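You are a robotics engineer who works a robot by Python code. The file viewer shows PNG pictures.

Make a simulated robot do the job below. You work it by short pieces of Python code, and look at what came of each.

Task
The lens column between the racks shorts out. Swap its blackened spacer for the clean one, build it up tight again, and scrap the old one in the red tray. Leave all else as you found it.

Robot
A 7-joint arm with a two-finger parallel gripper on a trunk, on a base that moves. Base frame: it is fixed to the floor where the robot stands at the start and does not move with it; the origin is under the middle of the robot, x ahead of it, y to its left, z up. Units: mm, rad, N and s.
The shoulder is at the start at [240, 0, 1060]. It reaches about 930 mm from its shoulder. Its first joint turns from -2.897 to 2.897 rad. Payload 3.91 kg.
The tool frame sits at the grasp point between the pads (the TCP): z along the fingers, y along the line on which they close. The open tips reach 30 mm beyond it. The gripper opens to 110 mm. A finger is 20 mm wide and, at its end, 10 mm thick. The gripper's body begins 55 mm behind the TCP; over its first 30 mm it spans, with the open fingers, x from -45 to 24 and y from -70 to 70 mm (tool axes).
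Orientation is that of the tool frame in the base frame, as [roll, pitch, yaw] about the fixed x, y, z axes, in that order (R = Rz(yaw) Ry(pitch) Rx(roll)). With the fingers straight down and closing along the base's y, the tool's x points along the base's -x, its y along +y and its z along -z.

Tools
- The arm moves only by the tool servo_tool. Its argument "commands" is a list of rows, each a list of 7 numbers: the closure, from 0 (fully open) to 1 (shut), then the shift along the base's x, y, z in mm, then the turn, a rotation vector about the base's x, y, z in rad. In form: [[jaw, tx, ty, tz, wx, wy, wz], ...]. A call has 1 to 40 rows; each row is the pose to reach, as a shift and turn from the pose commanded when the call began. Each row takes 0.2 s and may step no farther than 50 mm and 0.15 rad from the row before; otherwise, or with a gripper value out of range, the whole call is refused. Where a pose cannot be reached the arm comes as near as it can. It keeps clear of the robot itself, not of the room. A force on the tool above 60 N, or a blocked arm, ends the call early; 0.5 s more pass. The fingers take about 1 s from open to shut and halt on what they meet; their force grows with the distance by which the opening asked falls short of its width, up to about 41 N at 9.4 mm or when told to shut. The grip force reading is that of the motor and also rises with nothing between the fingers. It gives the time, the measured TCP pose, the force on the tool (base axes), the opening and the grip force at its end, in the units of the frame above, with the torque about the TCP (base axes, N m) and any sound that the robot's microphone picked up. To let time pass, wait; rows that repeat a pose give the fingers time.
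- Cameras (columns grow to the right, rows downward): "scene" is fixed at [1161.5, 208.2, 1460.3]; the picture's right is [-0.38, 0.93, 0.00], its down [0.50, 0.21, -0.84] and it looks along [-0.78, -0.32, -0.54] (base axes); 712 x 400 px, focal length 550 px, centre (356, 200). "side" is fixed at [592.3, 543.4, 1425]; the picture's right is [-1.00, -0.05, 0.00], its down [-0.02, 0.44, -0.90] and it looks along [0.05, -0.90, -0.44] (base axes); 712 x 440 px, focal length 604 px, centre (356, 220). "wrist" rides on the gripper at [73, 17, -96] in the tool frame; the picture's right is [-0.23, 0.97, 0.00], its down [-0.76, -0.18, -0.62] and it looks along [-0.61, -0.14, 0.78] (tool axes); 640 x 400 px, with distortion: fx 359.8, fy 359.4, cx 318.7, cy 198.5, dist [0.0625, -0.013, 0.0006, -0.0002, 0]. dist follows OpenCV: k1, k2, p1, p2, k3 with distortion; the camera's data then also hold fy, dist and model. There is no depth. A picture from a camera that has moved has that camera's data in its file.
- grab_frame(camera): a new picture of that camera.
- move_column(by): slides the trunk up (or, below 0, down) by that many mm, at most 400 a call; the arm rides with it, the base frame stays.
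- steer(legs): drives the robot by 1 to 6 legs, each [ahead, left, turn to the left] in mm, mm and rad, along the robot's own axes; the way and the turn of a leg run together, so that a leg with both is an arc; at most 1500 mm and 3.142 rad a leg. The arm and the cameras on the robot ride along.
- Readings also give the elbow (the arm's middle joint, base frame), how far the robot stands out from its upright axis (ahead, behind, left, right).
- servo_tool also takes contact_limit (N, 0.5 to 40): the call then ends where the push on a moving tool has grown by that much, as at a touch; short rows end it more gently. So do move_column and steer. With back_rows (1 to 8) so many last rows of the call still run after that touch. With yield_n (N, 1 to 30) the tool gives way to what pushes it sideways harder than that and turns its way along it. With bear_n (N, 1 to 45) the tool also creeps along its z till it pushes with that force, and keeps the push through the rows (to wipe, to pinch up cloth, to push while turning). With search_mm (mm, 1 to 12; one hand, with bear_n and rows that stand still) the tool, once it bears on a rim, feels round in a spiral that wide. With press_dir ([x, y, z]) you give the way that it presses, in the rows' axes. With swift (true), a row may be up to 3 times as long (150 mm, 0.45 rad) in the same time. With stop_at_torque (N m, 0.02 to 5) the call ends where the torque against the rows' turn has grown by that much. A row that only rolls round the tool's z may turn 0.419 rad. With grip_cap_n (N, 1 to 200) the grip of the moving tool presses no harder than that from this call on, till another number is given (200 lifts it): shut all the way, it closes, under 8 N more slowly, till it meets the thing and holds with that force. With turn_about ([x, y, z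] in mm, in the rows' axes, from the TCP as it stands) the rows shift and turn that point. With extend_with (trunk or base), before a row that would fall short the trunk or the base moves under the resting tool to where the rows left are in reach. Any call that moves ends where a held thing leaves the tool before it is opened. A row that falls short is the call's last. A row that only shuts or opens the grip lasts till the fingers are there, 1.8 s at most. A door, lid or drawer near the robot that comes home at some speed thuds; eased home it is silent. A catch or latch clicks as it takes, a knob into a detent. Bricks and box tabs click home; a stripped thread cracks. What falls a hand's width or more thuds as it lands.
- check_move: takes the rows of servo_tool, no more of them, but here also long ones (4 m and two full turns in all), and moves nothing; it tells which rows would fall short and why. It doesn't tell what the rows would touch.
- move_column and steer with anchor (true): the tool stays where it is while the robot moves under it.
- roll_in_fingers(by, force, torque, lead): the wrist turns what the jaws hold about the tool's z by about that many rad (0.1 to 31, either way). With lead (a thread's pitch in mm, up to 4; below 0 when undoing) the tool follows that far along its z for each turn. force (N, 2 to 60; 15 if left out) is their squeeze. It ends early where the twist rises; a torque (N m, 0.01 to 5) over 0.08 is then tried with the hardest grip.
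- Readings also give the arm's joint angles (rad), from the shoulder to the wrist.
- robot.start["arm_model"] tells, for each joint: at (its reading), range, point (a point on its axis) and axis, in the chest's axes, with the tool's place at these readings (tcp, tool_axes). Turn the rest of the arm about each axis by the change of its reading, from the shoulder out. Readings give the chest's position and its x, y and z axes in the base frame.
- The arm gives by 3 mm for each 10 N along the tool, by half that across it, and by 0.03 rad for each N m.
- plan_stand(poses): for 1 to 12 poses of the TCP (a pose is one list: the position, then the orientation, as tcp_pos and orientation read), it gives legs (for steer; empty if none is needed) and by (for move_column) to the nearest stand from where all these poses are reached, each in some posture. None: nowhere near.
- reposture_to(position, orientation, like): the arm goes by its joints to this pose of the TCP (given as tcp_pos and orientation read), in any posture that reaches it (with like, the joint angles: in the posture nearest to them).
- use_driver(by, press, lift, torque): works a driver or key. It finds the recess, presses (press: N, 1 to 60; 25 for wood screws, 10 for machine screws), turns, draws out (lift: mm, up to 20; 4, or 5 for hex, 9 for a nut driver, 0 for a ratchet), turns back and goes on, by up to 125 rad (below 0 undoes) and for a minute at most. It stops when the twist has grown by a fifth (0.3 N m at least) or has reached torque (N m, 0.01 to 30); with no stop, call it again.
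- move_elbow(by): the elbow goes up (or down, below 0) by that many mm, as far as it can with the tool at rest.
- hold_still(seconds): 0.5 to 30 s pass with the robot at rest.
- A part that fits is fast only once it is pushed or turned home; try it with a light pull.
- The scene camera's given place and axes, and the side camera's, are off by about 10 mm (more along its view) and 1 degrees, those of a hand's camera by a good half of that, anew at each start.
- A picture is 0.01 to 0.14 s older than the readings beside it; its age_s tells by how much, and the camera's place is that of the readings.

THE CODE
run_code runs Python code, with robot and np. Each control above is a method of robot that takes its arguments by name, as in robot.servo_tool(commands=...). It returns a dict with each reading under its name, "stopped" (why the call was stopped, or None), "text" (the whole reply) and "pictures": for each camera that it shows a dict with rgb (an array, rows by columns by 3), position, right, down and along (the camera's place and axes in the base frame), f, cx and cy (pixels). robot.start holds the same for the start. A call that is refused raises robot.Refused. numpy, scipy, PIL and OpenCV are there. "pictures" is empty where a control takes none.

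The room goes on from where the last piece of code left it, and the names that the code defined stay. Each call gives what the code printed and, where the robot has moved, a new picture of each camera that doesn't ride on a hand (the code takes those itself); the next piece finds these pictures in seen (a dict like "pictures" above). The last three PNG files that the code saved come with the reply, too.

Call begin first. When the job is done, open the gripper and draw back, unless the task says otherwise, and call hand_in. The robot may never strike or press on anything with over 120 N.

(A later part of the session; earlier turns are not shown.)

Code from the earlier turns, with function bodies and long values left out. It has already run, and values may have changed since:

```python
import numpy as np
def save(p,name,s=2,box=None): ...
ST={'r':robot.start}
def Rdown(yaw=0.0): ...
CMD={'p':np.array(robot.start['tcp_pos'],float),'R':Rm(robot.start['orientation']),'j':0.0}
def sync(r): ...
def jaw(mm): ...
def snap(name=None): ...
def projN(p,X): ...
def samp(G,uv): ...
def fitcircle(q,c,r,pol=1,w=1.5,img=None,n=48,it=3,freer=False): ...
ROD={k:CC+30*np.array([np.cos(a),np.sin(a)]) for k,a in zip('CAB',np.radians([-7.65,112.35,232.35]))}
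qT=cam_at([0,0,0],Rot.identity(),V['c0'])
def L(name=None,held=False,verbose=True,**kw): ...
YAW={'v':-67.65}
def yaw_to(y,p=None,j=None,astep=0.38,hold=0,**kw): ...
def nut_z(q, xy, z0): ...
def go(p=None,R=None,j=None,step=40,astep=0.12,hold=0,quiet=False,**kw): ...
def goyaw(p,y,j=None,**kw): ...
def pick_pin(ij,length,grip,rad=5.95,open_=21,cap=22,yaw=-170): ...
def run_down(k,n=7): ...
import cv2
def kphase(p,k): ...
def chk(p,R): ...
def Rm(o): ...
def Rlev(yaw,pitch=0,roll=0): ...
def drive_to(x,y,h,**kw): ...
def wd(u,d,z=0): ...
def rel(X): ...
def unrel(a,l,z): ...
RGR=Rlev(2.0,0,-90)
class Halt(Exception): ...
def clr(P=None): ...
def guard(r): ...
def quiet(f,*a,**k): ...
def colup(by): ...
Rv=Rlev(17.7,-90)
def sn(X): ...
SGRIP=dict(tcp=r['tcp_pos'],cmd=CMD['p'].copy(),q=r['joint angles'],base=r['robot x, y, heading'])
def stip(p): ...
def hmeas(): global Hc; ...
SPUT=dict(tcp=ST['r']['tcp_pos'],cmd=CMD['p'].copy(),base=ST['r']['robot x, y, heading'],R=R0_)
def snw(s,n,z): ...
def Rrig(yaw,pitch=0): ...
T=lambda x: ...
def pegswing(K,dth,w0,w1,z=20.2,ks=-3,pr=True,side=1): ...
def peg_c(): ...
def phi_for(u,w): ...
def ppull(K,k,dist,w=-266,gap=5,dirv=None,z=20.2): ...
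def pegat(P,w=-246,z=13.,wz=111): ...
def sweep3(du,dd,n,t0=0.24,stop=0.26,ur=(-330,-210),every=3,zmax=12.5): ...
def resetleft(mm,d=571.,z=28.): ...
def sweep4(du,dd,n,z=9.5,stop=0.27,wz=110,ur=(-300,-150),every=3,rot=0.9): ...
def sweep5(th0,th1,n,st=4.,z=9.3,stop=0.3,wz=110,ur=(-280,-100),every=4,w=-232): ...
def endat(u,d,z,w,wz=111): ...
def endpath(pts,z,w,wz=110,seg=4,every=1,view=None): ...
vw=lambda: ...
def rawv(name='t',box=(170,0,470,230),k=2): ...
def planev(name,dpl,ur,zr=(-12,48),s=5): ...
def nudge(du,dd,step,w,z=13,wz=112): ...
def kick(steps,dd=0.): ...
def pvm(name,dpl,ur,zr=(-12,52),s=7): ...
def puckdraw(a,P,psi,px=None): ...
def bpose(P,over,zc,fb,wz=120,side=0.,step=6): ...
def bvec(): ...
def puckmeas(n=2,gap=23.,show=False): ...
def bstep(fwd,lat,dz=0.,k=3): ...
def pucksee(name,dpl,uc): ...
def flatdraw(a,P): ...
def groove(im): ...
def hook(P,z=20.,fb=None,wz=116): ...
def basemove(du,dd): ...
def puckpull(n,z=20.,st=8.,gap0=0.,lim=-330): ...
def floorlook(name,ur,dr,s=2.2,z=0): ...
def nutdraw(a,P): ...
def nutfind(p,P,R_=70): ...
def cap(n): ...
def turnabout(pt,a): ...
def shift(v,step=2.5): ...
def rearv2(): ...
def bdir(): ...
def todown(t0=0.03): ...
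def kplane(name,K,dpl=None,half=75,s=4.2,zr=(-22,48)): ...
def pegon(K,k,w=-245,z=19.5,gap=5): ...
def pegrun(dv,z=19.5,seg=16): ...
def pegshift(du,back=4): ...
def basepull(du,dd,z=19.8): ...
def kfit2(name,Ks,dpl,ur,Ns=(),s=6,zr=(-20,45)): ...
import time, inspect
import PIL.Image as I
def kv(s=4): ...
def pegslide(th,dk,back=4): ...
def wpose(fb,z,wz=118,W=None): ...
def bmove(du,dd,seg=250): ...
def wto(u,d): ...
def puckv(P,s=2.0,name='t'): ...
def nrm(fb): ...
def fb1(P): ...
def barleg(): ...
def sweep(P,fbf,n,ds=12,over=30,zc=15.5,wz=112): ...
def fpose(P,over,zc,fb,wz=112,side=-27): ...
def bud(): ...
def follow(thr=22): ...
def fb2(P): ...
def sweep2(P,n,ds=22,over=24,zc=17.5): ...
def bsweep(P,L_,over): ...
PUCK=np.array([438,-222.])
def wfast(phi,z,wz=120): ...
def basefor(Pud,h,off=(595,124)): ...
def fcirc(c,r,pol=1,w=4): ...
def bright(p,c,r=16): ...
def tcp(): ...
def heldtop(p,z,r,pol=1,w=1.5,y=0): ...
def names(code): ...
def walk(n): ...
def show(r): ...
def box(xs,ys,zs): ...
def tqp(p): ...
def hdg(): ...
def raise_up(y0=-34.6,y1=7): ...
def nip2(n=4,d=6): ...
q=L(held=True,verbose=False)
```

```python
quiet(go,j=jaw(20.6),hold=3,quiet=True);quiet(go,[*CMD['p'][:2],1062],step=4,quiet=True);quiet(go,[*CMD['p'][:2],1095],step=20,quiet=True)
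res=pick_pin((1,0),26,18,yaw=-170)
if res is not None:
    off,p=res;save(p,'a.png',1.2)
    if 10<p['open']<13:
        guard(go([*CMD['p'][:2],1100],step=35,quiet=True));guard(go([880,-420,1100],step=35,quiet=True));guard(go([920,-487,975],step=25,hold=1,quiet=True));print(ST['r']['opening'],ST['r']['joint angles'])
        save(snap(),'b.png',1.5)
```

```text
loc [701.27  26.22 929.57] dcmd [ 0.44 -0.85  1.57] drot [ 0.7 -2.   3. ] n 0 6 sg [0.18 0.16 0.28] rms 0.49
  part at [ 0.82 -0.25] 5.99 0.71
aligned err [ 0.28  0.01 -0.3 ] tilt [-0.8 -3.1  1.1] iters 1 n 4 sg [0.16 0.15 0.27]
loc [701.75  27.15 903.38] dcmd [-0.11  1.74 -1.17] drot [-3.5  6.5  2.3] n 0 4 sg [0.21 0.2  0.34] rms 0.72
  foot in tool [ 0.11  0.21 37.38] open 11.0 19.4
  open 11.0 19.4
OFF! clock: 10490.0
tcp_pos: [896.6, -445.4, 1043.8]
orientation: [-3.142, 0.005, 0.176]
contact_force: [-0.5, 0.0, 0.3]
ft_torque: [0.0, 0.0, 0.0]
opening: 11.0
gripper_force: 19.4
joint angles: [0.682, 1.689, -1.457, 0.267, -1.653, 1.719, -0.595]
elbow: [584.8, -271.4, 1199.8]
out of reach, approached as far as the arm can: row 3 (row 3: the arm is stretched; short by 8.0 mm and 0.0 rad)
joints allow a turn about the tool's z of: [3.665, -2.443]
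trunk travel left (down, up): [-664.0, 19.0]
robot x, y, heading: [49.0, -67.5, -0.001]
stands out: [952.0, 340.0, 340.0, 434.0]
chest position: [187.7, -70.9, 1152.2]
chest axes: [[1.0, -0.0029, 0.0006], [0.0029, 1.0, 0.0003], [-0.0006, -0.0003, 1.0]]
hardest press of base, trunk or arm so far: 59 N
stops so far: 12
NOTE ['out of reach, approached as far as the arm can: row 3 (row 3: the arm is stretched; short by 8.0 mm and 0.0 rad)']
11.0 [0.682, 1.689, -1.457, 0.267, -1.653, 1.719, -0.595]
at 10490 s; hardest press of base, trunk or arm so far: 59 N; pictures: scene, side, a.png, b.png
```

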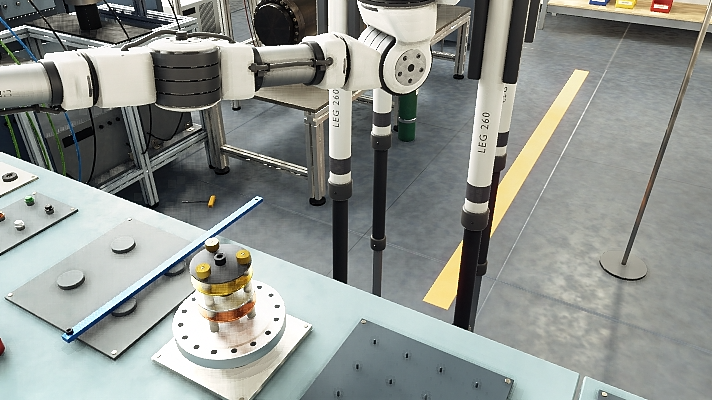

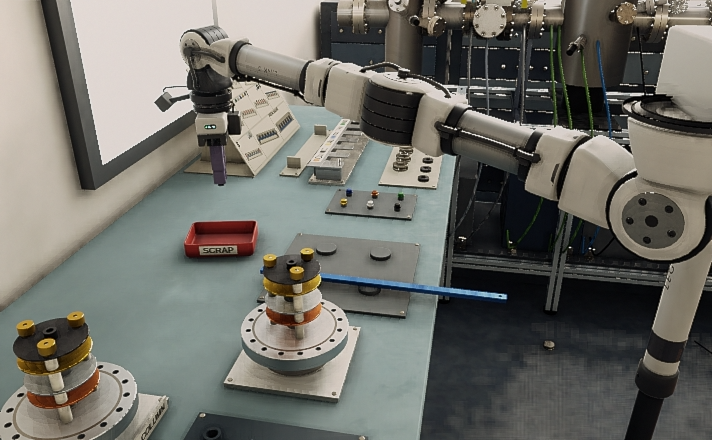

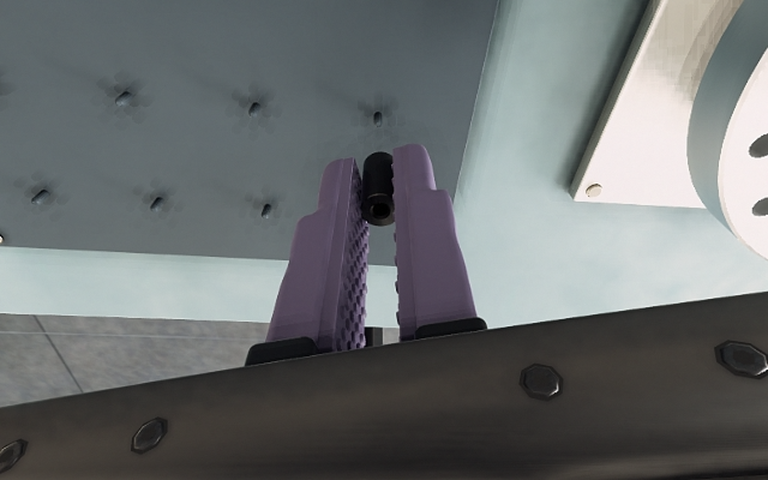

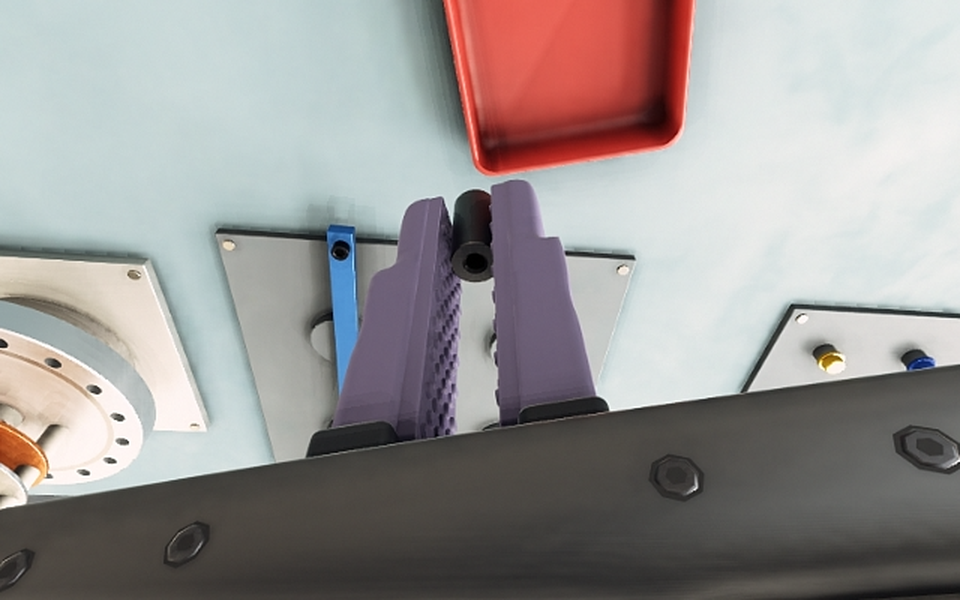

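```python
sync(ST['r']);quiet(drive_to,5,-190,-3)
Ry=Rdown(np.radians(-170));guard(go([918,-487,1000],Ry,step=25,quiet=True));guard(go([918,-487,912],Ry,step=20,hold=1,quiet=True))
r=go([918,-487,898],Ry,step=2,hold=1,contact_limit=3,quiet=True);print(r['tcp_pos'],r['stopped'],r['opening'])
quiet(go,j=jaw(24),hold=4,quiet=True);guard(go([*CMD['p'][:2],1000],Ry,step=15,quiet=True));save(snap(),'a.png',1.2)
YAW['v']=-170;goyaw([813,-368,1000],-188,quiet=True,step=25);quiet(go,[813,-368,945],j=jaw(20),step=15,hold=2,quiet=True)
def topv(p,c,r=16,rs=(),k=4,st=0.25):
    g=np.arange(-r,r,st);X,Y=np.meshgrid(g,g);uv=projN(p,np.c_[X.ravel()+c[0],-Y.ravel()+c[1],np.full(X.size,c[2])]);im=np.stack([samp(p['rgb'][...,j].astype(float),uv) for j in range(3)],1).reshape(*X.shape,3)
    im=cv2.resize((255*(np.clip(im,0,255)/255)**0.7).astype(np.uint8),None,fx=k,fy=k);n=im.shape[0]//2;cv2.drawMarker(im,(n,n),(0,255,0),cv2.MARKER_CROSS,12,1)
    for x in rs: cv2.circle(im,(n,n),int(x*k/st),(255,0,0),1)
    return im
p=snap('sc');I.fromarray(topv(p,[813,-368,888],rs=(5,))).save('b.png');print(ST['r']['tcp_pos'],SGRIP,SPUT);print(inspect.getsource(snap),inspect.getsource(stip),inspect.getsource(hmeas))
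```

```text
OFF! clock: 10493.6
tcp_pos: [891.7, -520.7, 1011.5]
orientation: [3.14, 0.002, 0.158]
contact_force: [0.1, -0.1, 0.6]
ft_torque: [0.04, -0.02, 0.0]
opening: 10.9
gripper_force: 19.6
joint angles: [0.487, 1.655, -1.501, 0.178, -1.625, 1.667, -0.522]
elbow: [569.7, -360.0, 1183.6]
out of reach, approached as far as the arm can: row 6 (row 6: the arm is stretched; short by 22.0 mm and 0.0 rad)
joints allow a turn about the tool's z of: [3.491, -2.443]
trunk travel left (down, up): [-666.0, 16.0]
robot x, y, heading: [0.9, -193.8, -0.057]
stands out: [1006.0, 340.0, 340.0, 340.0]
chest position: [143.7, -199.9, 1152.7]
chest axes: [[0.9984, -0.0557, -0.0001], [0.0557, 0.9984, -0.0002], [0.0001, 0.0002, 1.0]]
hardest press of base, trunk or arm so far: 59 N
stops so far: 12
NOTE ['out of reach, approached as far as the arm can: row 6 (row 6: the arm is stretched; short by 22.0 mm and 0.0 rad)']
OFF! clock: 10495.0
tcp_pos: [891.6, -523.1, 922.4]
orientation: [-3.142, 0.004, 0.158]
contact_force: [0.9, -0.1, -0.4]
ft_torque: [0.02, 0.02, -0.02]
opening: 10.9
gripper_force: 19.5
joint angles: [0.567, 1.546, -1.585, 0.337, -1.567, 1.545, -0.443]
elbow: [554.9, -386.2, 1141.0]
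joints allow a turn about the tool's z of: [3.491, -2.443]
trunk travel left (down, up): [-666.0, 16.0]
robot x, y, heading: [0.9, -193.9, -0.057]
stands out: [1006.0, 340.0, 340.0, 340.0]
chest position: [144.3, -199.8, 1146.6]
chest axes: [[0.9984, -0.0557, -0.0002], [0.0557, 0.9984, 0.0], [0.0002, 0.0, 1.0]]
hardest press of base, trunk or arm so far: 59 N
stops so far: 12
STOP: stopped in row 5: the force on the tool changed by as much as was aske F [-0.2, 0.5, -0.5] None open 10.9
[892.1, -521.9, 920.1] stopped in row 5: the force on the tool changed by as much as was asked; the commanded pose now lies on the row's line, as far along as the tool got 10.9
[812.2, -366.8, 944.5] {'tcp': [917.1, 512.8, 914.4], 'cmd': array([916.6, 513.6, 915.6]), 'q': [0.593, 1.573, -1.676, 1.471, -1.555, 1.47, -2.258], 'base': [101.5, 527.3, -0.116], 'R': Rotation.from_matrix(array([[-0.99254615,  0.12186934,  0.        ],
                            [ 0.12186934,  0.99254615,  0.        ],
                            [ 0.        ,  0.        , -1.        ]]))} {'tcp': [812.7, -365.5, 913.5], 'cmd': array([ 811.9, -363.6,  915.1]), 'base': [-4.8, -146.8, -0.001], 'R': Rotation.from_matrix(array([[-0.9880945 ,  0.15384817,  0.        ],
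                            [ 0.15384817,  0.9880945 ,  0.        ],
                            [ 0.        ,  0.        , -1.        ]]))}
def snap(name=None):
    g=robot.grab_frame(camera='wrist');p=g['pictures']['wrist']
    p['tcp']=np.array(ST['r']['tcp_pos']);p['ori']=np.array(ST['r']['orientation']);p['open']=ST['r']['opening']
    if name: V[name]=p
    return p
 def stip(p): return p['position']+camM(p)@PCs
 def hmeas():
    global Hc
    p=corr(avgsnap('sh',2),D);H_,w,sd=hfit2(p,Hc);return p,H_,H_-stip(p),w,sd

at 10503 s; hardest press of base, trunk or arm so far: 59 N; pictures: scene, side, a.png, b.png
```

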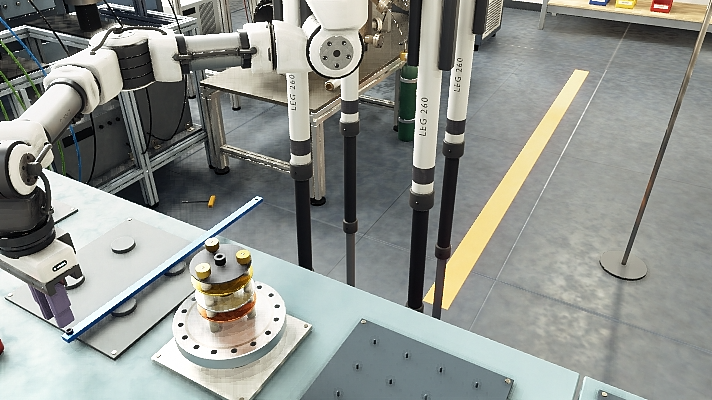

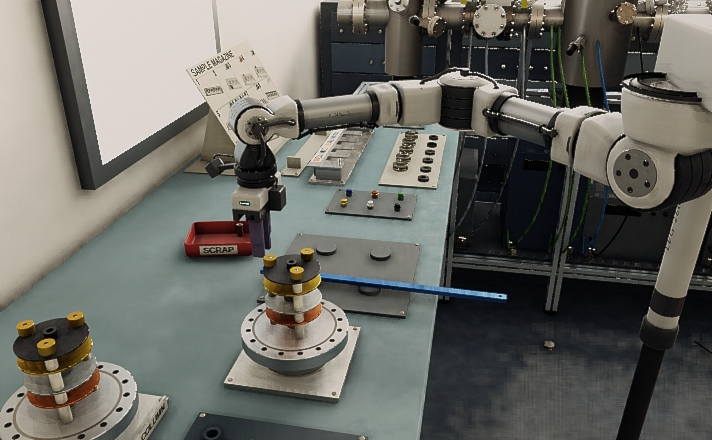

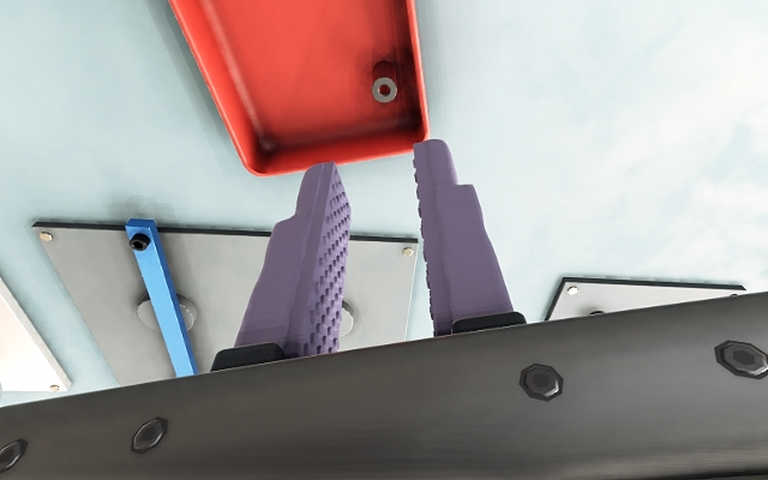

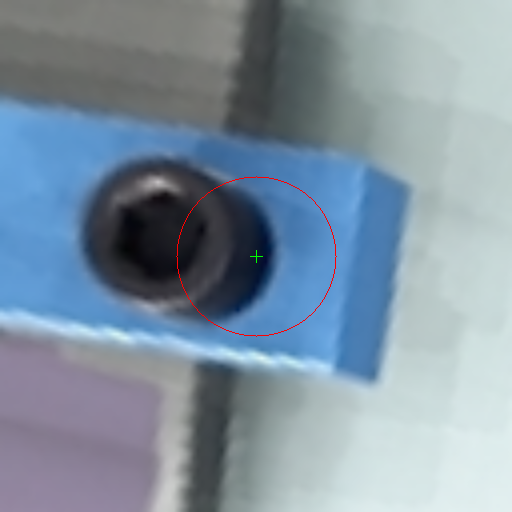

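```python
def cam(name=None):
    p=snap(name);R=Rm(ST['r']['orientation']);return dict(p,position=tcp()+R.apply(qT['position']),right=R.apply(qT['right']),down=R.apply(qT['down']),along=R.apply(qT['along']))
def nudge_to(X,step=3,**kw): return quiet(go,CMD['p']+np.array(X,float)-tcp(),step=step,hold=2,quiet=True,**kw)
nudge_to([807,-366.7,924]);p=cam();c,rr,rms,sh=fitcircle(p,[807,-366.7,888],5,0,2.0);print(c,rr,sh);ims=[topv(p,c,rs=(5,))]
if np.linalg.norm(c[:2]-[807,-366.7])>2.5: c=np.array([807,-366.7,888])
r=nudge_to([c[0],c[1],913.6],step=2,contact_limit=4);print(r['tcp_pos'],r['stopped'])
r=quiet(go,j=1,hold=5,grip_cap_n=12,quiet=True);ZS=r['tcp_pos'][2];print(r['opening'],ZS)
if 7.5<r['opening']<10.2:
    r=quiet(go,CMD['p']+[0,0,16],step=2,hold=1,contact_limit=4,quiet=True);print(r['stopped'],r['opening'],r['contact_force'])
    if not r['stopped']:
        quiet(go,CMD['p']+[0,0,60],step=15,hold=1,quiet=True);p=snap();cs,rr,sh=heldtop(p,ZS-888,5,pol=0,w=1.5);print(cs,rr,sh);ims.append(topv(tqp(p),cs,rs=(5,)))
        guard(quiet(go,[760,-300,1110],step=30,quiet=True));quiet(goyaw,[750,-230,1130],-3,quiet=True)
        quiet(drive_to,-20,150,-3);drive_to(101.5,527.3,-6.6)
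        R7=Rdown(np.radians(-7));YAW['v']=-7
        if chk([919,512.3,1100],R7):
            guard(quiet(go,[919,512.3,1100],R7,step=30,quiet=True));guard(quiet(go,[918,512.5,945],R7,step=25,hold=2,quiet=True));p=cam();ims.append(topv(p,[918,512.5,882.5],rs=(3.3,7.5)));save(p,'b.png',1.5);print(ST['r']['tcp_pos'],ST['r']['opening'])
I.fromarray(np.hstack(ims)).save('a.png')
```

```text
[ 808.56622078 -366.65139764  888.        ] 4.740027195101972 0.7291666666666666
[806.6, -367.2, 914.6] None
8.9 914.4
None 8.9 [0.0, 0.4, 0.0]
[ 0.26689616 -0.12377845 26.4       ] 4.470362684350984 0.5416666666666666
base [104.5, 533.5, -0.115] tcp [843.7, 446.0, 1128.7] elbow [565.5, 233.1, 1243.1] stop None
  tip [965. 436. 740.] 8.7
[917.9, 513.1, 945.6] 8.7
at 10529 s; hardest press of base, trunk or arm so far: 59 N; pictures: scene, side, b.png, a.png
```

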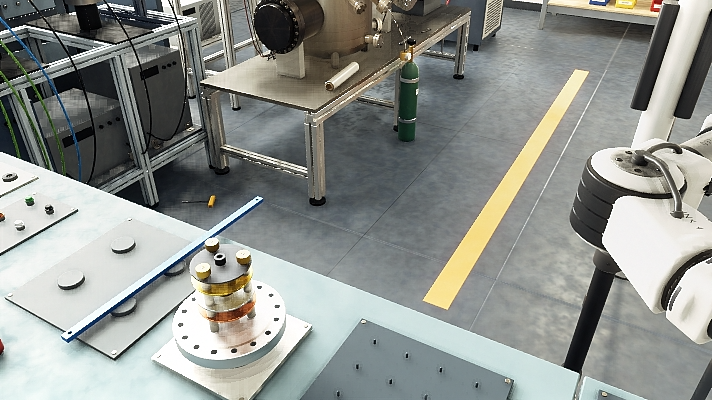

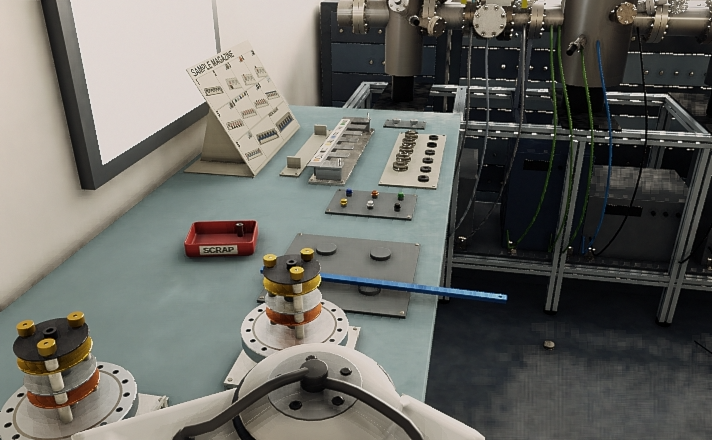

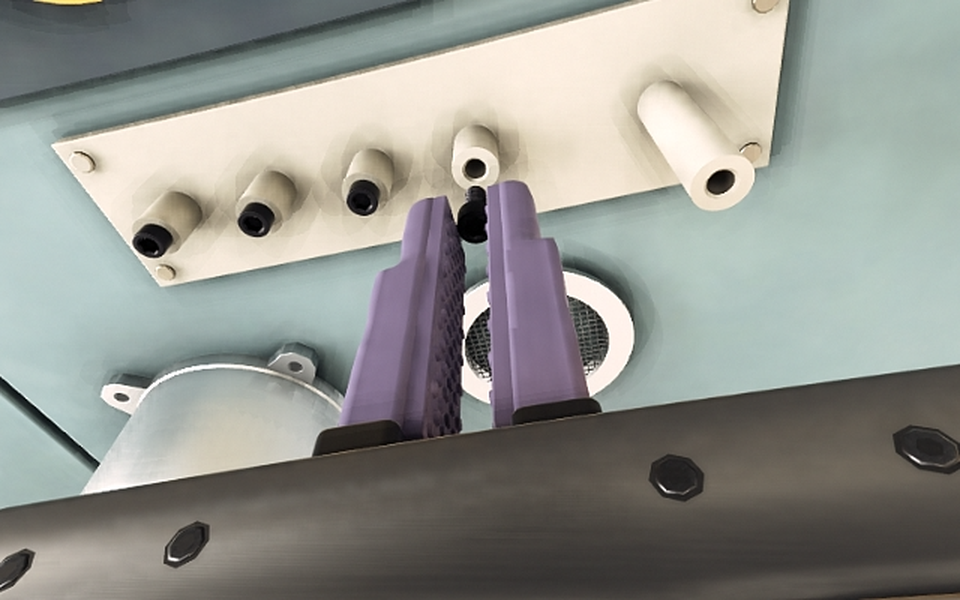

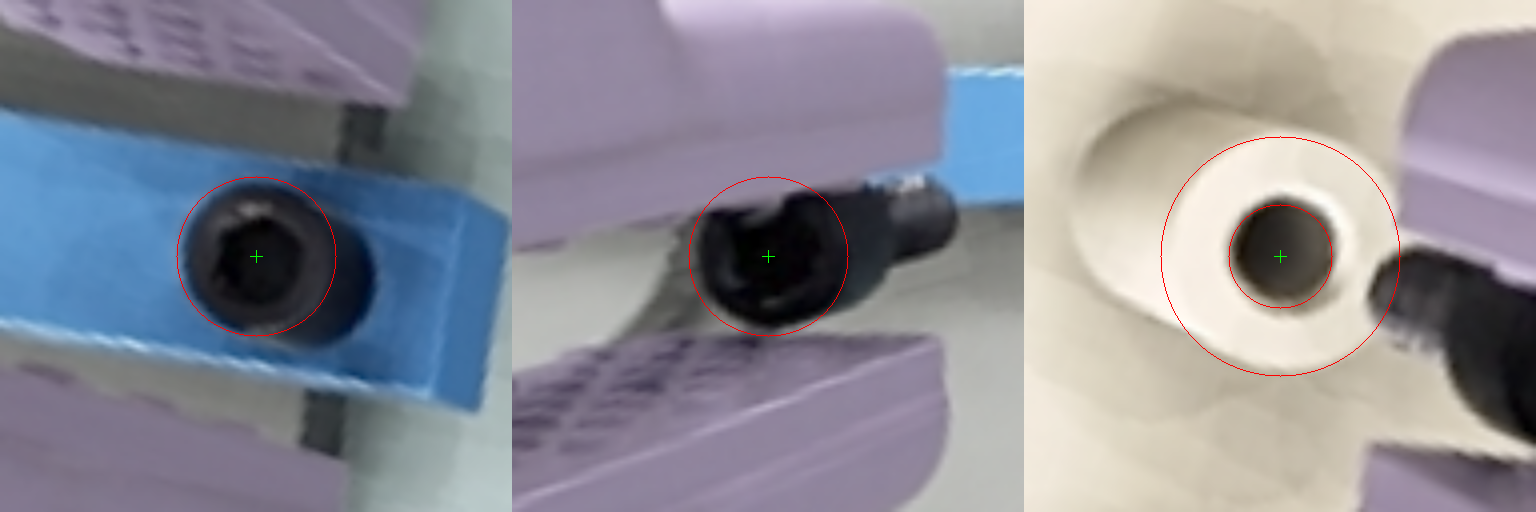

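```python
def hole(c,r):
    p=cam();c1,rr,rms,sh=fitcircle(p,c,r,1,1.5);print('hole',c1.round(2),'%.2f %.2f'%(rr,sh));return (c1 if sh>0.5 and np.linalg.norm(c1-c)<2 else np.array(c,float)),p
def seek(ztarget,lim=2.5,step=1.5,pat=((0,0),(.6,0),(-.6,0),(0,.6),(0,-.6),(1.2,0),(-1.2,0),(0,1.2),(0,-1.2))):
    xy=CMD['p'][:2].copy()
    for dx,dy in pat:
        if dx or dy: quiet(go,[xy[0]+dx,xy[1]+dy,CMD['p'][2]+1.5],step=1,hold=2,quiet=True)
        r=quiet(go,[xy[0]+dx,xy[1]+dy,CMD['p'][2]+ztarget-tcp()[2]],step=step,hold=1,contact_limit=lim,quiet=True);print((dx,dy),r['tcp_pos'],r['contact_force'],bool(r['stopped']))
        if r['tcp_pos'][2]<ztarget+2.2: return True
    return False
h,p=hole([918.2,512.8,882.5],3.3);o=R7.apply([0.1,0,0])
nudge_to([h[0]-o[0],h[1]-o[1],936]);h,p=hole(h,3.3);nudge_to([h[0]-o[0],h[1]-o[1],931],step=2);nudge_to([h[0]-o[0],h[1]-o[1],930.5],step=1);print(tcp())
ok=seek(914.6)
if ok:
    quiet(go,j=jaw(20),hold=4,quiet=True);guard(quiet(go,CMD['p']+[0,0,45],step=10,hold=1,quiet=True));p=cam();save(p,'b.png',1.2)
    KM,p=hole([925.3,571.8,920.5],4);I.fromarray(topv(p,KM,rs=(4,))).save('a.png')
    guard(quiet(go,CMD['p']+[0,0,150],step=30,quiet=True));guard(quiet(go,unrel(680,0,1130),R7,step=35,quiet=True))
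    quiet(drive_to,-30,300,-4);drive_to(-4.8,-250,-4)
else: save(snap(),'b.png',1.5)
```

```text
hole [918.14 513.06 882.5 ] 3.30 0.92
hole [919.91 512.57 882.5 ] 3.74 0.77
[921.6 513.3 931.9]
(0, 0) [922.0, 512.6, 931.9] [-0.5, 0.6, 1.4] True
(0.6, 0) [919.5, 512.5, 929.3] [-0.4, -0.1, 0.6] True
(-0.6, 0) [920.5, 510.9, 930.3] [-0.3, 0.7, 0.9] True
(0, 0.6) [920.4, 513.0, 917.6] [-0.8, 0.0, -0.5] True
(0, -0.6) [920.1, 512.3, 916.3] [-1.1, 0.9, 0.2] True
hole [925.91 572.74 920.5 ] 3.18 1.00
base [-2.9, -243.4, -0.062] tcp [676.6, -280.8, 1133.1] elbow [438.8, -540.2, 1245.8] stop None
  tip [ 795. -280.  743.] 19.9
at 10558 s; hardest press of base, trunk or arm so far: 59 N; pictures: scene, side, b.png, a.png
```

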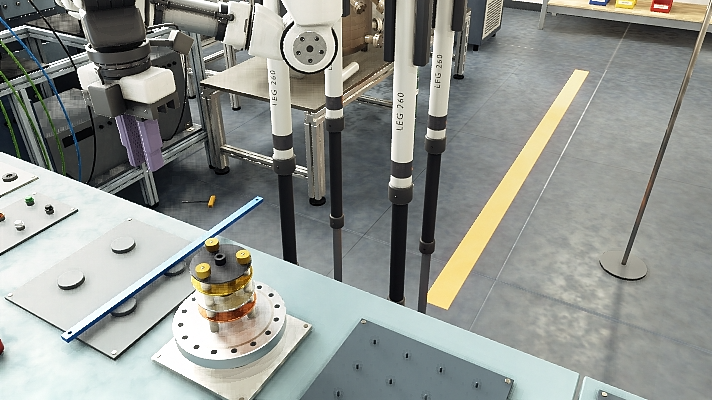

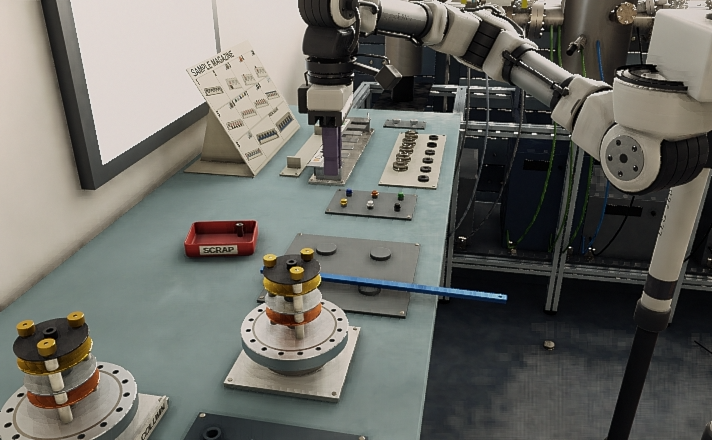

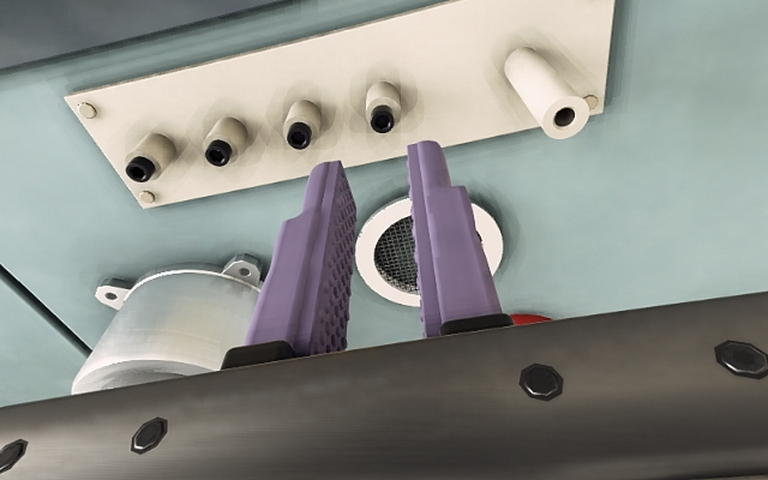

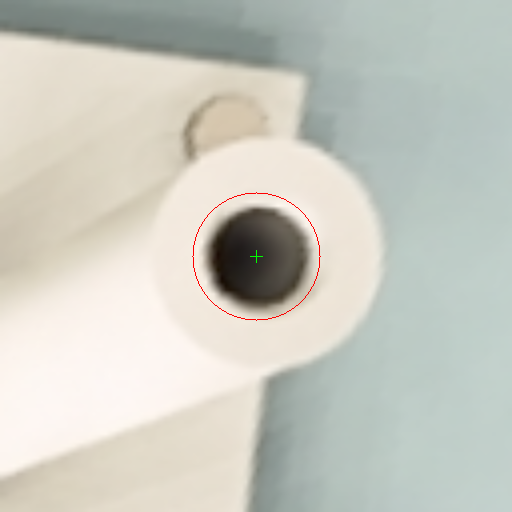

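```python
sH=sn([808.3,-366.7,882]);sM=sH[0]+12-212;print(sH,sM)
G=snw(182,-3,900);Rb=Rdown(np.radians(-9.0));YAW['v']=-9
guard(quiet(go,[G[0],G[1],1060],Rb,j=jaw(36),step=30,quiet=True));guard(quiet(go,[G[0],G[1],935],step=25,hold=2,quiet=True))
p=cam();g=np.arange(-22,22,0.25);pts=np.array([snw(s_,n_,882) for s_ in(172,178,184) for n_ in g]);uv=projN(p,pts);bl=(samp(p['rgb'][...,2].astype(float),uv)-samp(p['rgb'][...,0].astype(float),uv)).reshape(3,-1).mean(0);m=bl>(bl.max()+np.percentile(bl,15))/2;nb=(g[m].min()+g[m].max())/2;print('bar n',nb,g[m].min(),g[m].max())
ims=[topv(p,snw(182,nb,882),r=32,k=2)]
if not 11<g[m].max()-g[m].min()<18: raise Halt('bar not found')
G=snw(182,nb,900);r=nudge_to(G,step=6,contact_limit=5);print(r['tcp_pos'],r['stopped'])
r=quiet(go,j=1,hold=5,grip_cap_n=30,quiet=True);ZB=r['tcp_pos'][2];SB=sn(tcp())[0]-sM;print(r['opening'],ZB,SB)
if not 12<r['opening']<14.5: raise Halt('grip')
guard(quiet(go,CMD['p']+[0,0,15],step=4,quiet=True));guard(quiet(go,[650,-400,1020],step=20,quiet=True));guard(quiet(go,[640,-490,1020],step=20,quiet=True))
guard(quiet(go,[640,-490,1020],Rdown(np.radians(-94.2)),astep=0.1,quiet=True));YAW['v']=-97.7
drive_to(-7.7,-837.7,-7.05)
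Rh=Rdown(np.radians(-97.7));BT=np.array([819.3,-1043.2])+SB*np.array([np.cos(np.radians(-97.7)),np.sin(np.radians(-97.7))])
if chk([*BT,1000],Rh):
    guard(quiet(go,[*BT,1010],Rh,step=20,quiet=True));guard(quiet(go,[*BT,945],Rh,step=12,hold=2,quiet=True));p=cam();save(p,'b.png',1.5);print(tcp(),BT)
save(robot.grab_frame(camera='side')['pictures']['side'],'a.png',s=4,box=(250,80,450,220))
```

```text
[344.1  -5.  882. ] 144.10000000000002
bar n -3.875 -10.75 3.0
[648.3, -338.0, 899.7] None
13.5 900.9 39.69999999999999
base [-15.1, -839.5, -0.142] tcp [610.0, -1134.1, 1019.2] elbow [262.6, -1218.0, 1231.8] stop None
  tip [  600. -1254.   630.] 13.4
[  814.4 -1083.7   943.9] [  813.98074844 -1082.54203303]
at 10582 s; hardest press of base, trunk or arm so far: 59 N; pictures: scene, side, b.png, a.png
```

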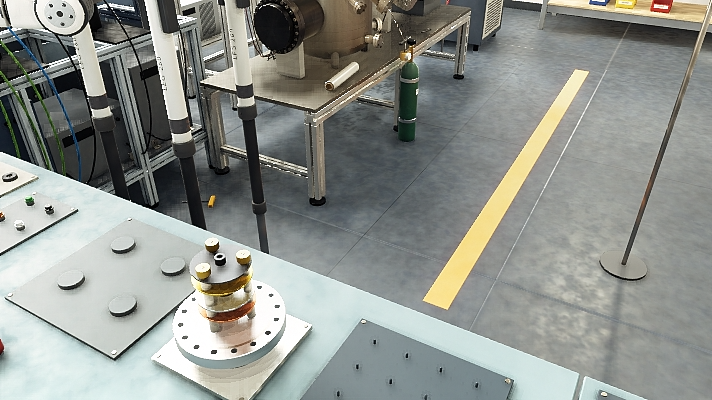

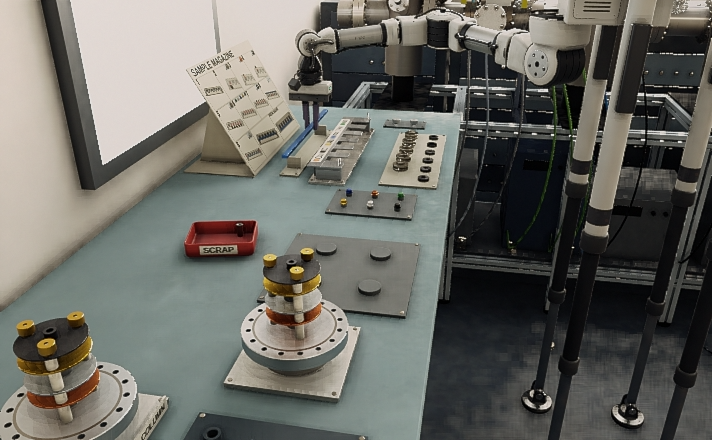

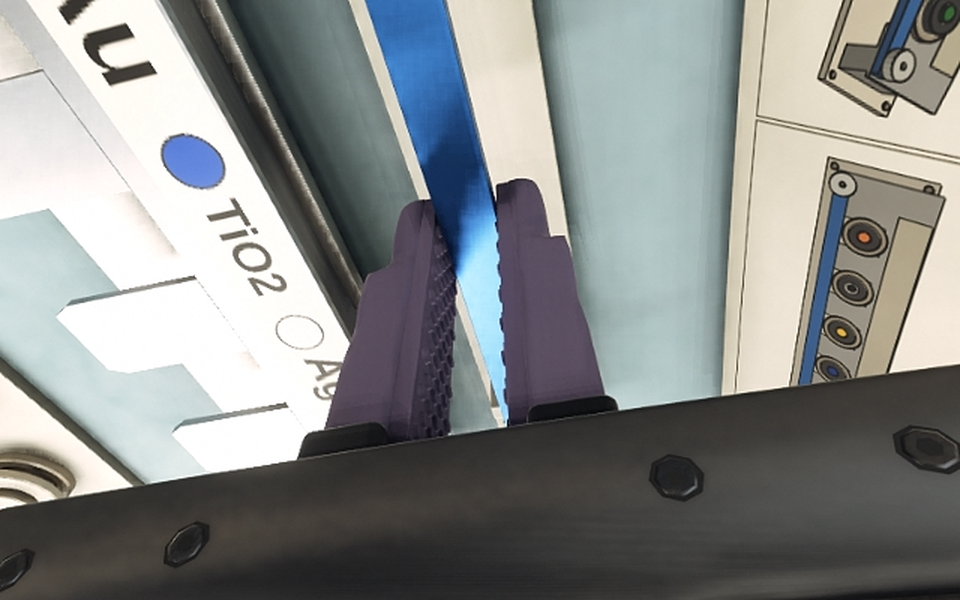

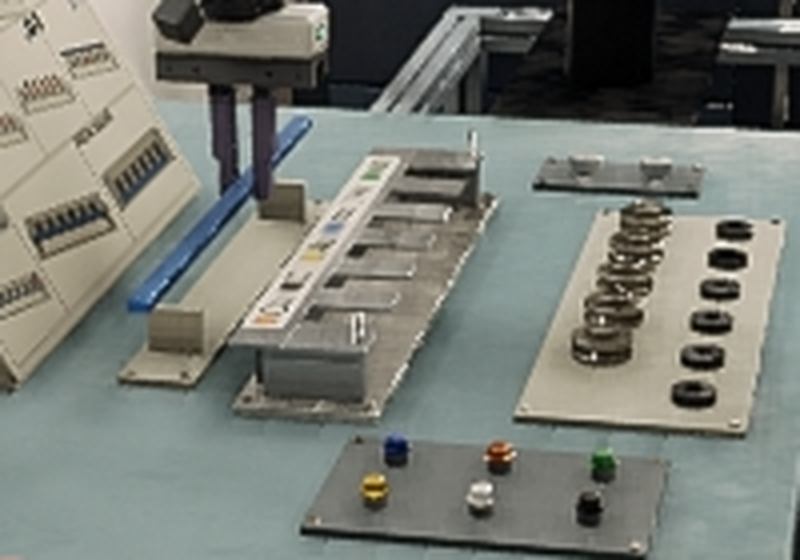

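```python
r=nudge_to([*BT,927],step=5,contact_limit=4);r=quiet(go,CMD['p']+[0,0,921.5-tcp()[2]],step=1,hold=1,contact_limit=2.5,quiet=True);print(r['tcp_pos'],r['stopped'],r['contact_force'])
if r['tcp_pos'][2]>926: raise Halt('high')
quiet(go,j=jaw(34),hold=4,quiet=True);guard(quiet(go,CMD['p']+[0,0,50],step=12,quiet=True));guard(quiet(go,CMD['p']+[0,0,120],step=30,quiet=True))
save(robot.grab_frame(camera='side')['pictures']['side'],'a.png',s=4,box=(250,80,450,220))
guard(quiet(go,unrel(700,0,1110),Rdown(np.radians(hdg()+7)),j=jaw(60),step=35,quiet=True))
quiet(drive_to,-60,-380,-107)
def lower_down(y0=-34.6,y1=7):
    for i,(a,b_,z) in enumerate([(685,35,900),(660,70,700),(630,100,500),(595,124,410)]):
        R=Rdown(np.radians(hdg()+y1+(y0-y1)*(i+1)/4));pp=unrel(a,b_,z)
        if not chk(pp,R): raise Halt('reach')
        r=quiet(go,pp,R,step=35,astep=0.08,hold=0,quiet=True);guard(r)
    print(np.round(r['joint angles'],2),rel(r['elbow']),r['chest position'][2],clr())
lower_down();quiet(colup,-240);print(clr())
b=basefor(PUCK,-107);drive_to(b[0],b[1],-107,contact_limit=20);print(clr())
p=cam(); PW=wd(PUCK[0],PUCK[1],20); I.fromarray(topv(p,PW,r=64,rs=(20,),k=4,st=1.)).save('b.png')
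```

```text
[813.4, -1082.0, 922.2] None [0.1, 0.5, -1.1]
[ 0.56  0.72 -2.1   1.09 -2.3   0.87 -1.49] [444.47592124 -89.03710148 867.4       ] 1149.9 384.0144390638855
170.83974690114556
base [30.8, -714.6, -1.868] tcp [-26.5, -1319.3, 169.7] elbow [-184.6, -1112.2, 627.0] stop None
  tip [ -115. -1397.  -220.] 60.2
169.85277804794381
at 10615 s; hardest press of base, trunk or arm so far: 59 N; pictures: scene, side, a.png, b.png
```

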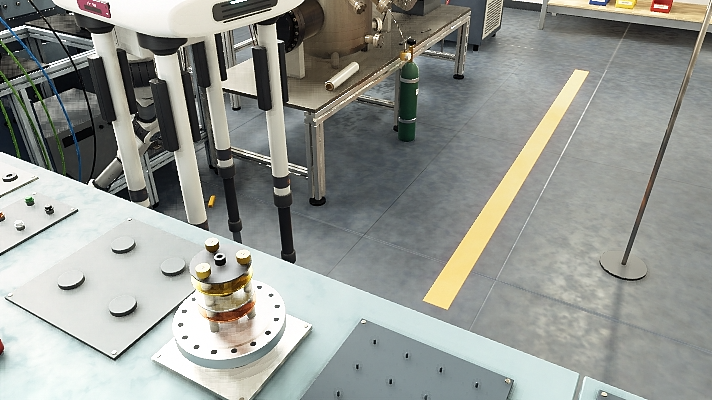

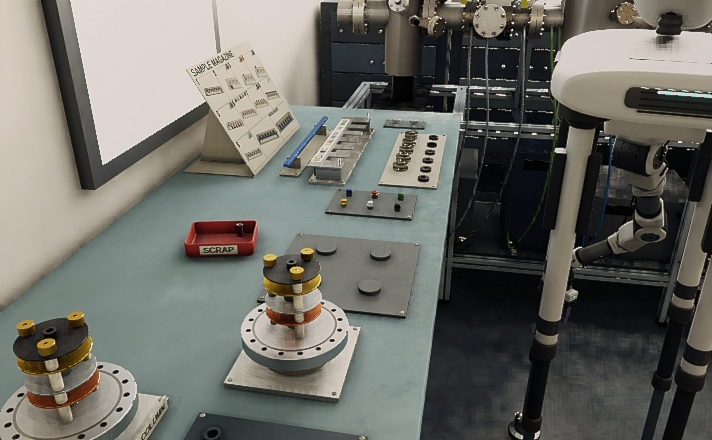

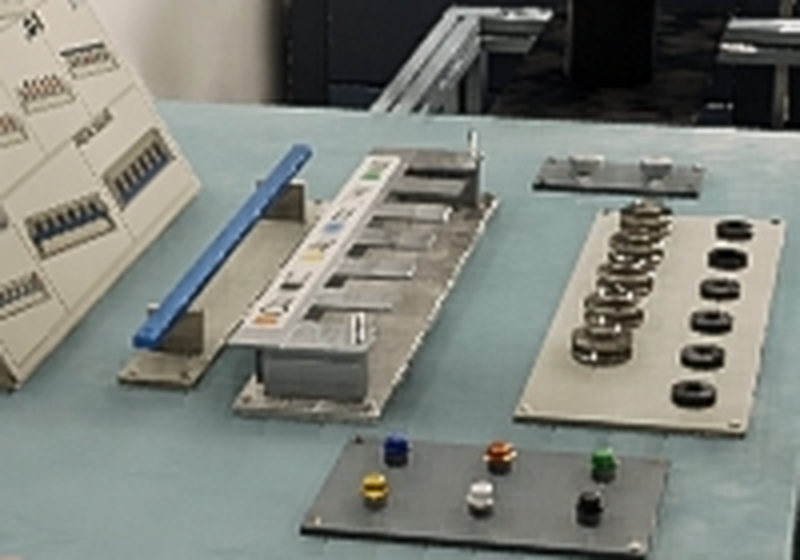

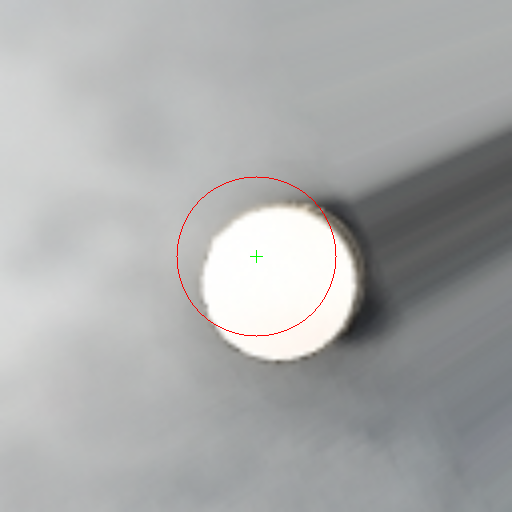

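```python
PW=PW+[5.8,-6.5,0];quiet(colup,-100);nudge_to([PW[0],PW[1],62],step=5);p=cam();c,rr,rms,sh=fitcircle(p,PW,19.5,0,3);print(c,rr,sh)
if np.linalg.norm(c-PW)>4: c=PW
r=nudge_to([c[0],c[1],34.5],step=4,contact_limit=6);print(r['tcp_pos'],r['stopped'],clr())
r=quiet(go,j=1,hold=5,grip_cap_n=25,quiet=True);ZP=r['tcp_pos'][2];print(r['opening'],ZP)
if not 37<r['opening']<41: raise Halt('grip')
quiet(colup,150);quiet(drive_to,-60,-380,-107);quiet(colup,1160-ST['r']['chest position'][2]);raise_up()
drive_to(-170,-600,-8.1)
PE=np.array([548+0.116*-700+30,-700]);Rv=Rdown(np.radians(-6.6))
guard(quiet(go,[*PE,960],Rv,step=30,hold=2,quiet=True));p=cam();I.fromarray(topv(p,[PE[0],PE[1],860],r=64,rs=(20,30),k=4,st=1.)).save('b.png');save(p,'a.png',1.2)
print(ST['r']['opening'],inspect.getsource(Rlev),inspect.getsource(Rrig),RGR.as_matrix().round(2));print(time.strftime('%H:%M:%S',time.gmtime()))
```

```text
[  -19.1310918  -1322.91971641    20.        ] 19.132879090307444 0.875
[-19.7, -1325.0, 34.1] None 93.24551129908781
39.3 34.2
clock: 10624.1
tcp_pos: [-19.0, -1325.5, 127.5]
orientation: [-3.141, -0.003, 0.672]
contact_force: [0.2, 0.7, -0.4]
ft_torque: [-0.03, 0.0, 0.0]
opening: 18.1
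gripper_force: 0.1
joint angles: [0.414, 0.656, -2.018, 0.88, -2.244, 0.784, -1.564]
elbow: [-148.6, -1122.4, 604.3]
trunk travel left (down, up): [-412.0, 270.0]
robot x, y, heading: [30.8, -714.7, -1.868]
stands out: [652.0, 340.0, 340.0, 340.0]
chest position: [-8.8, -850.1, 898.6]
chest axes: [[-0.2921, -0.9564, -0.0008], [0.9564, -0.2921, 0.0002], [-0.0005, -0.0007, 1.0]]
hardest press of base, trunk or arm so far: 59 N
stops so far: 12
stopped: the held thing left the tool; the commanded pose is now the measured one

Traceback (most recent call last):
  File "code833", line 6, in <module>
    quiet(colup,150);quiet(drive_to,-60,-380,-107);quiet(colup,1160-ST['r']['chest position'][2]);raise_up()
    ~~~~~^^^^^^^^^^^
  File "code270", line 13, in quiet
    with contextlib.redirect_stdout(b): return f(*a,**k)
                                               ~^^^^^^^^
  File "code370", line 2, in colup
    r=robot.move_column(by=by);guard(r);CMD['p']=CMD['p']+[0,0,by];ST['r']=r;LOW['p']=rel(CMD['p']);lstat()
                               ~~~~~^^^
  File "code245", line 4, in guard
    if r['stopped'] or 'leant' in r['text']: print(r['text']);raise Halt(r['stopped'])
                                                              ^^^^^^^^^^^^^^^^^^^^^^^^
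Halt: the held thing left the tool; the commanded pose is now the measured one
at 10624 s; hardest press of base, trunk or arm so far: 59 N; pictures: scene, side
```

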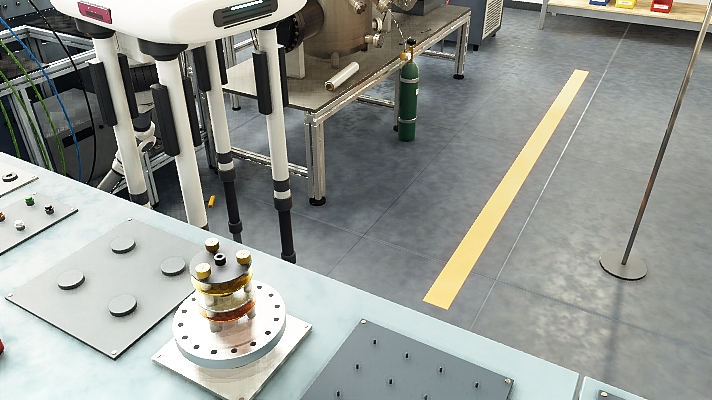

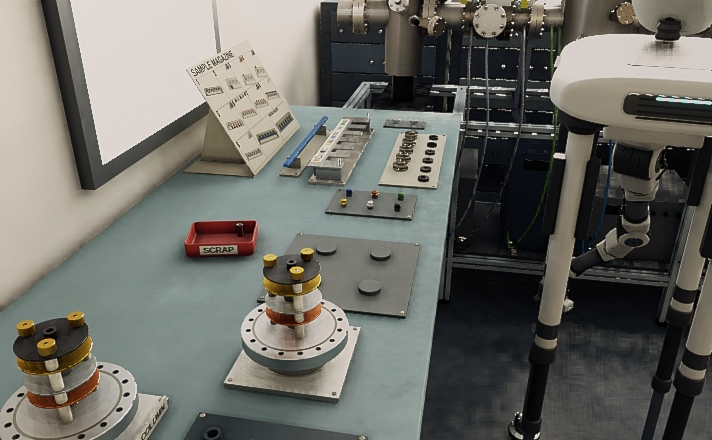

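```python
sync(robot.hold_still(seconds=1));quiet(go,j=jaw(60),hold=3,quiet=True)
p=cam(); save(p,'a.png',1.5); I.fromarray(topv(p,PW,r=64,rs=(20,),k=4,st=1.)).save('b.png')
```

```text
at 10627 s; hardest press of base, trunk or arm so far: 59 N; pictures: scene, side, a.png, b.png
```

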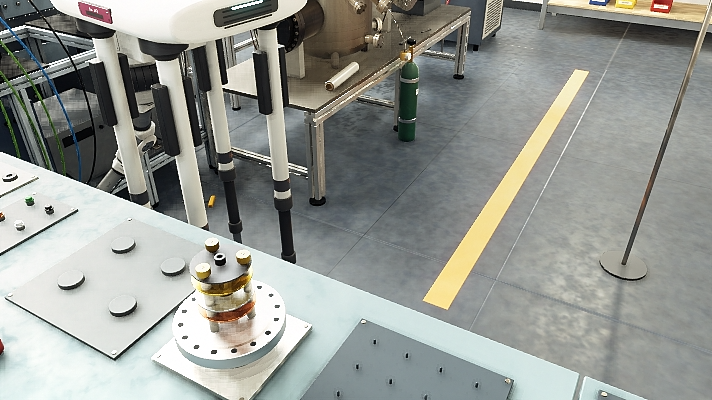

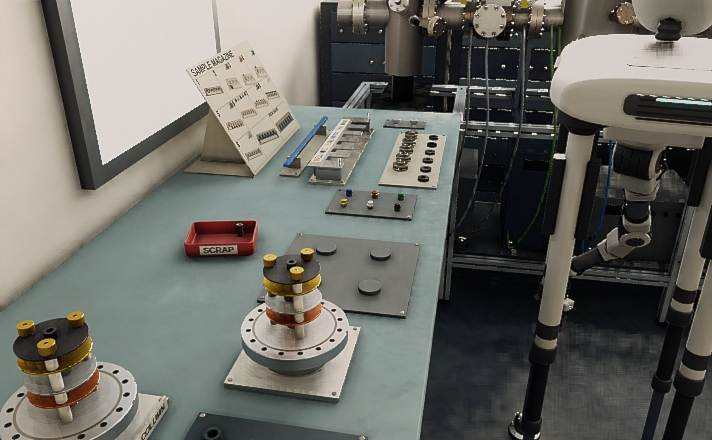

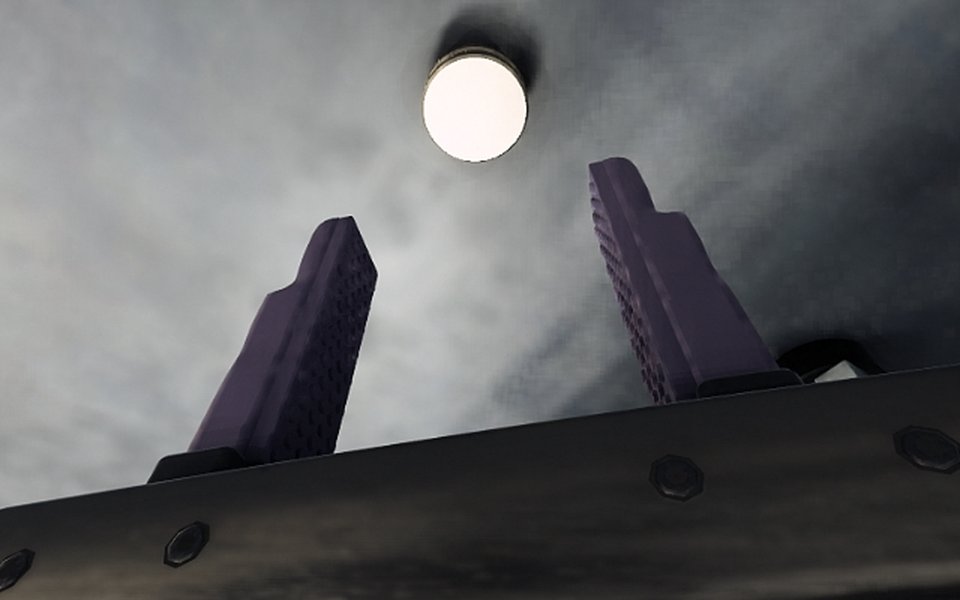

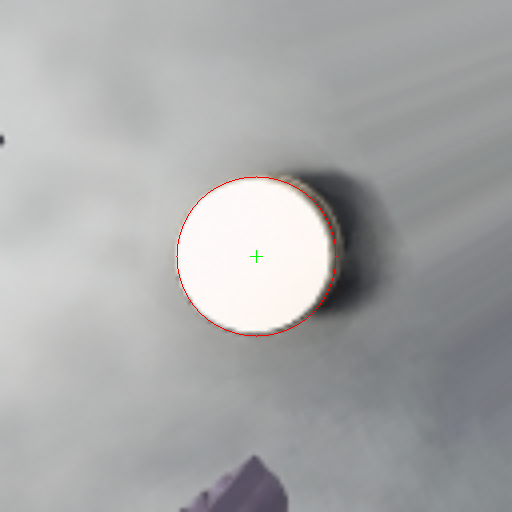

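```python
quiet(colup,-62);nudge_to([PW[0],PW[1],58],step=5);p=cam();c,rr,rms,sh=fitcircle(p,PW,19.5,0,3);print(c,rr,sh)
nudge_to([c[0],c[1],40],step=4);r=nudge_to([c[0],c[1],32],step=2,contact_limit=6);print(r['tcp_pos'],r['stopped'],clr())
r=quiet(go,j=1,hold=9,grip_cap_n=35,quiet=True);ZP=r['tcp_pos'][2];print(r['opening'],r['gripper_force'],ZP)
r=quiet(go,CMD['p']+[0,0,12],step=2,hold=2,quiet=True);print(r['opening'],r['gripper_force'],r['contact_force'],r['stopped']);p=cam();save(p,'a.png',1.5);print(heldtop(p,ZP-20,19.3,pol=0,w=2.5))
r=quiet(go,CMD['p']+[0,0,25],step=5,hold=2,quiet=True);print(r['opening'],r['gripper_force'],r['contact_force'],r['stopped']);p=cam();save(p,'b.png',1.5);print(heldtop(p,ZP-20,19.3,pol=0,w=2.5))
```

```text
[  -20.50008068 -1324.75426686    20.        ] 19.09973760651033 0.8958333333333334
[-19.5, -1325.6, 29.9] None 95.91326119377815
39.3 31.5 29.9
39.3 32.0 [-0.4, -0.1, -1.2] None
(array([ 1.75396946, -0.24570453,  9.9       ]), np.float64(19.142250988441322), np.float64(0.6666666666666666))
39.3 31.9 [0.8, -0.6, -1.7] None
(array([1.62403145, 0.00924809, 9.9       ]), np.float64(18.930810912945656), np.float64(0.6875))
at 10639 s; hardest press of base, trunk or arm so far: 59 N; pictures: scene, side, a.png, b.png
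```

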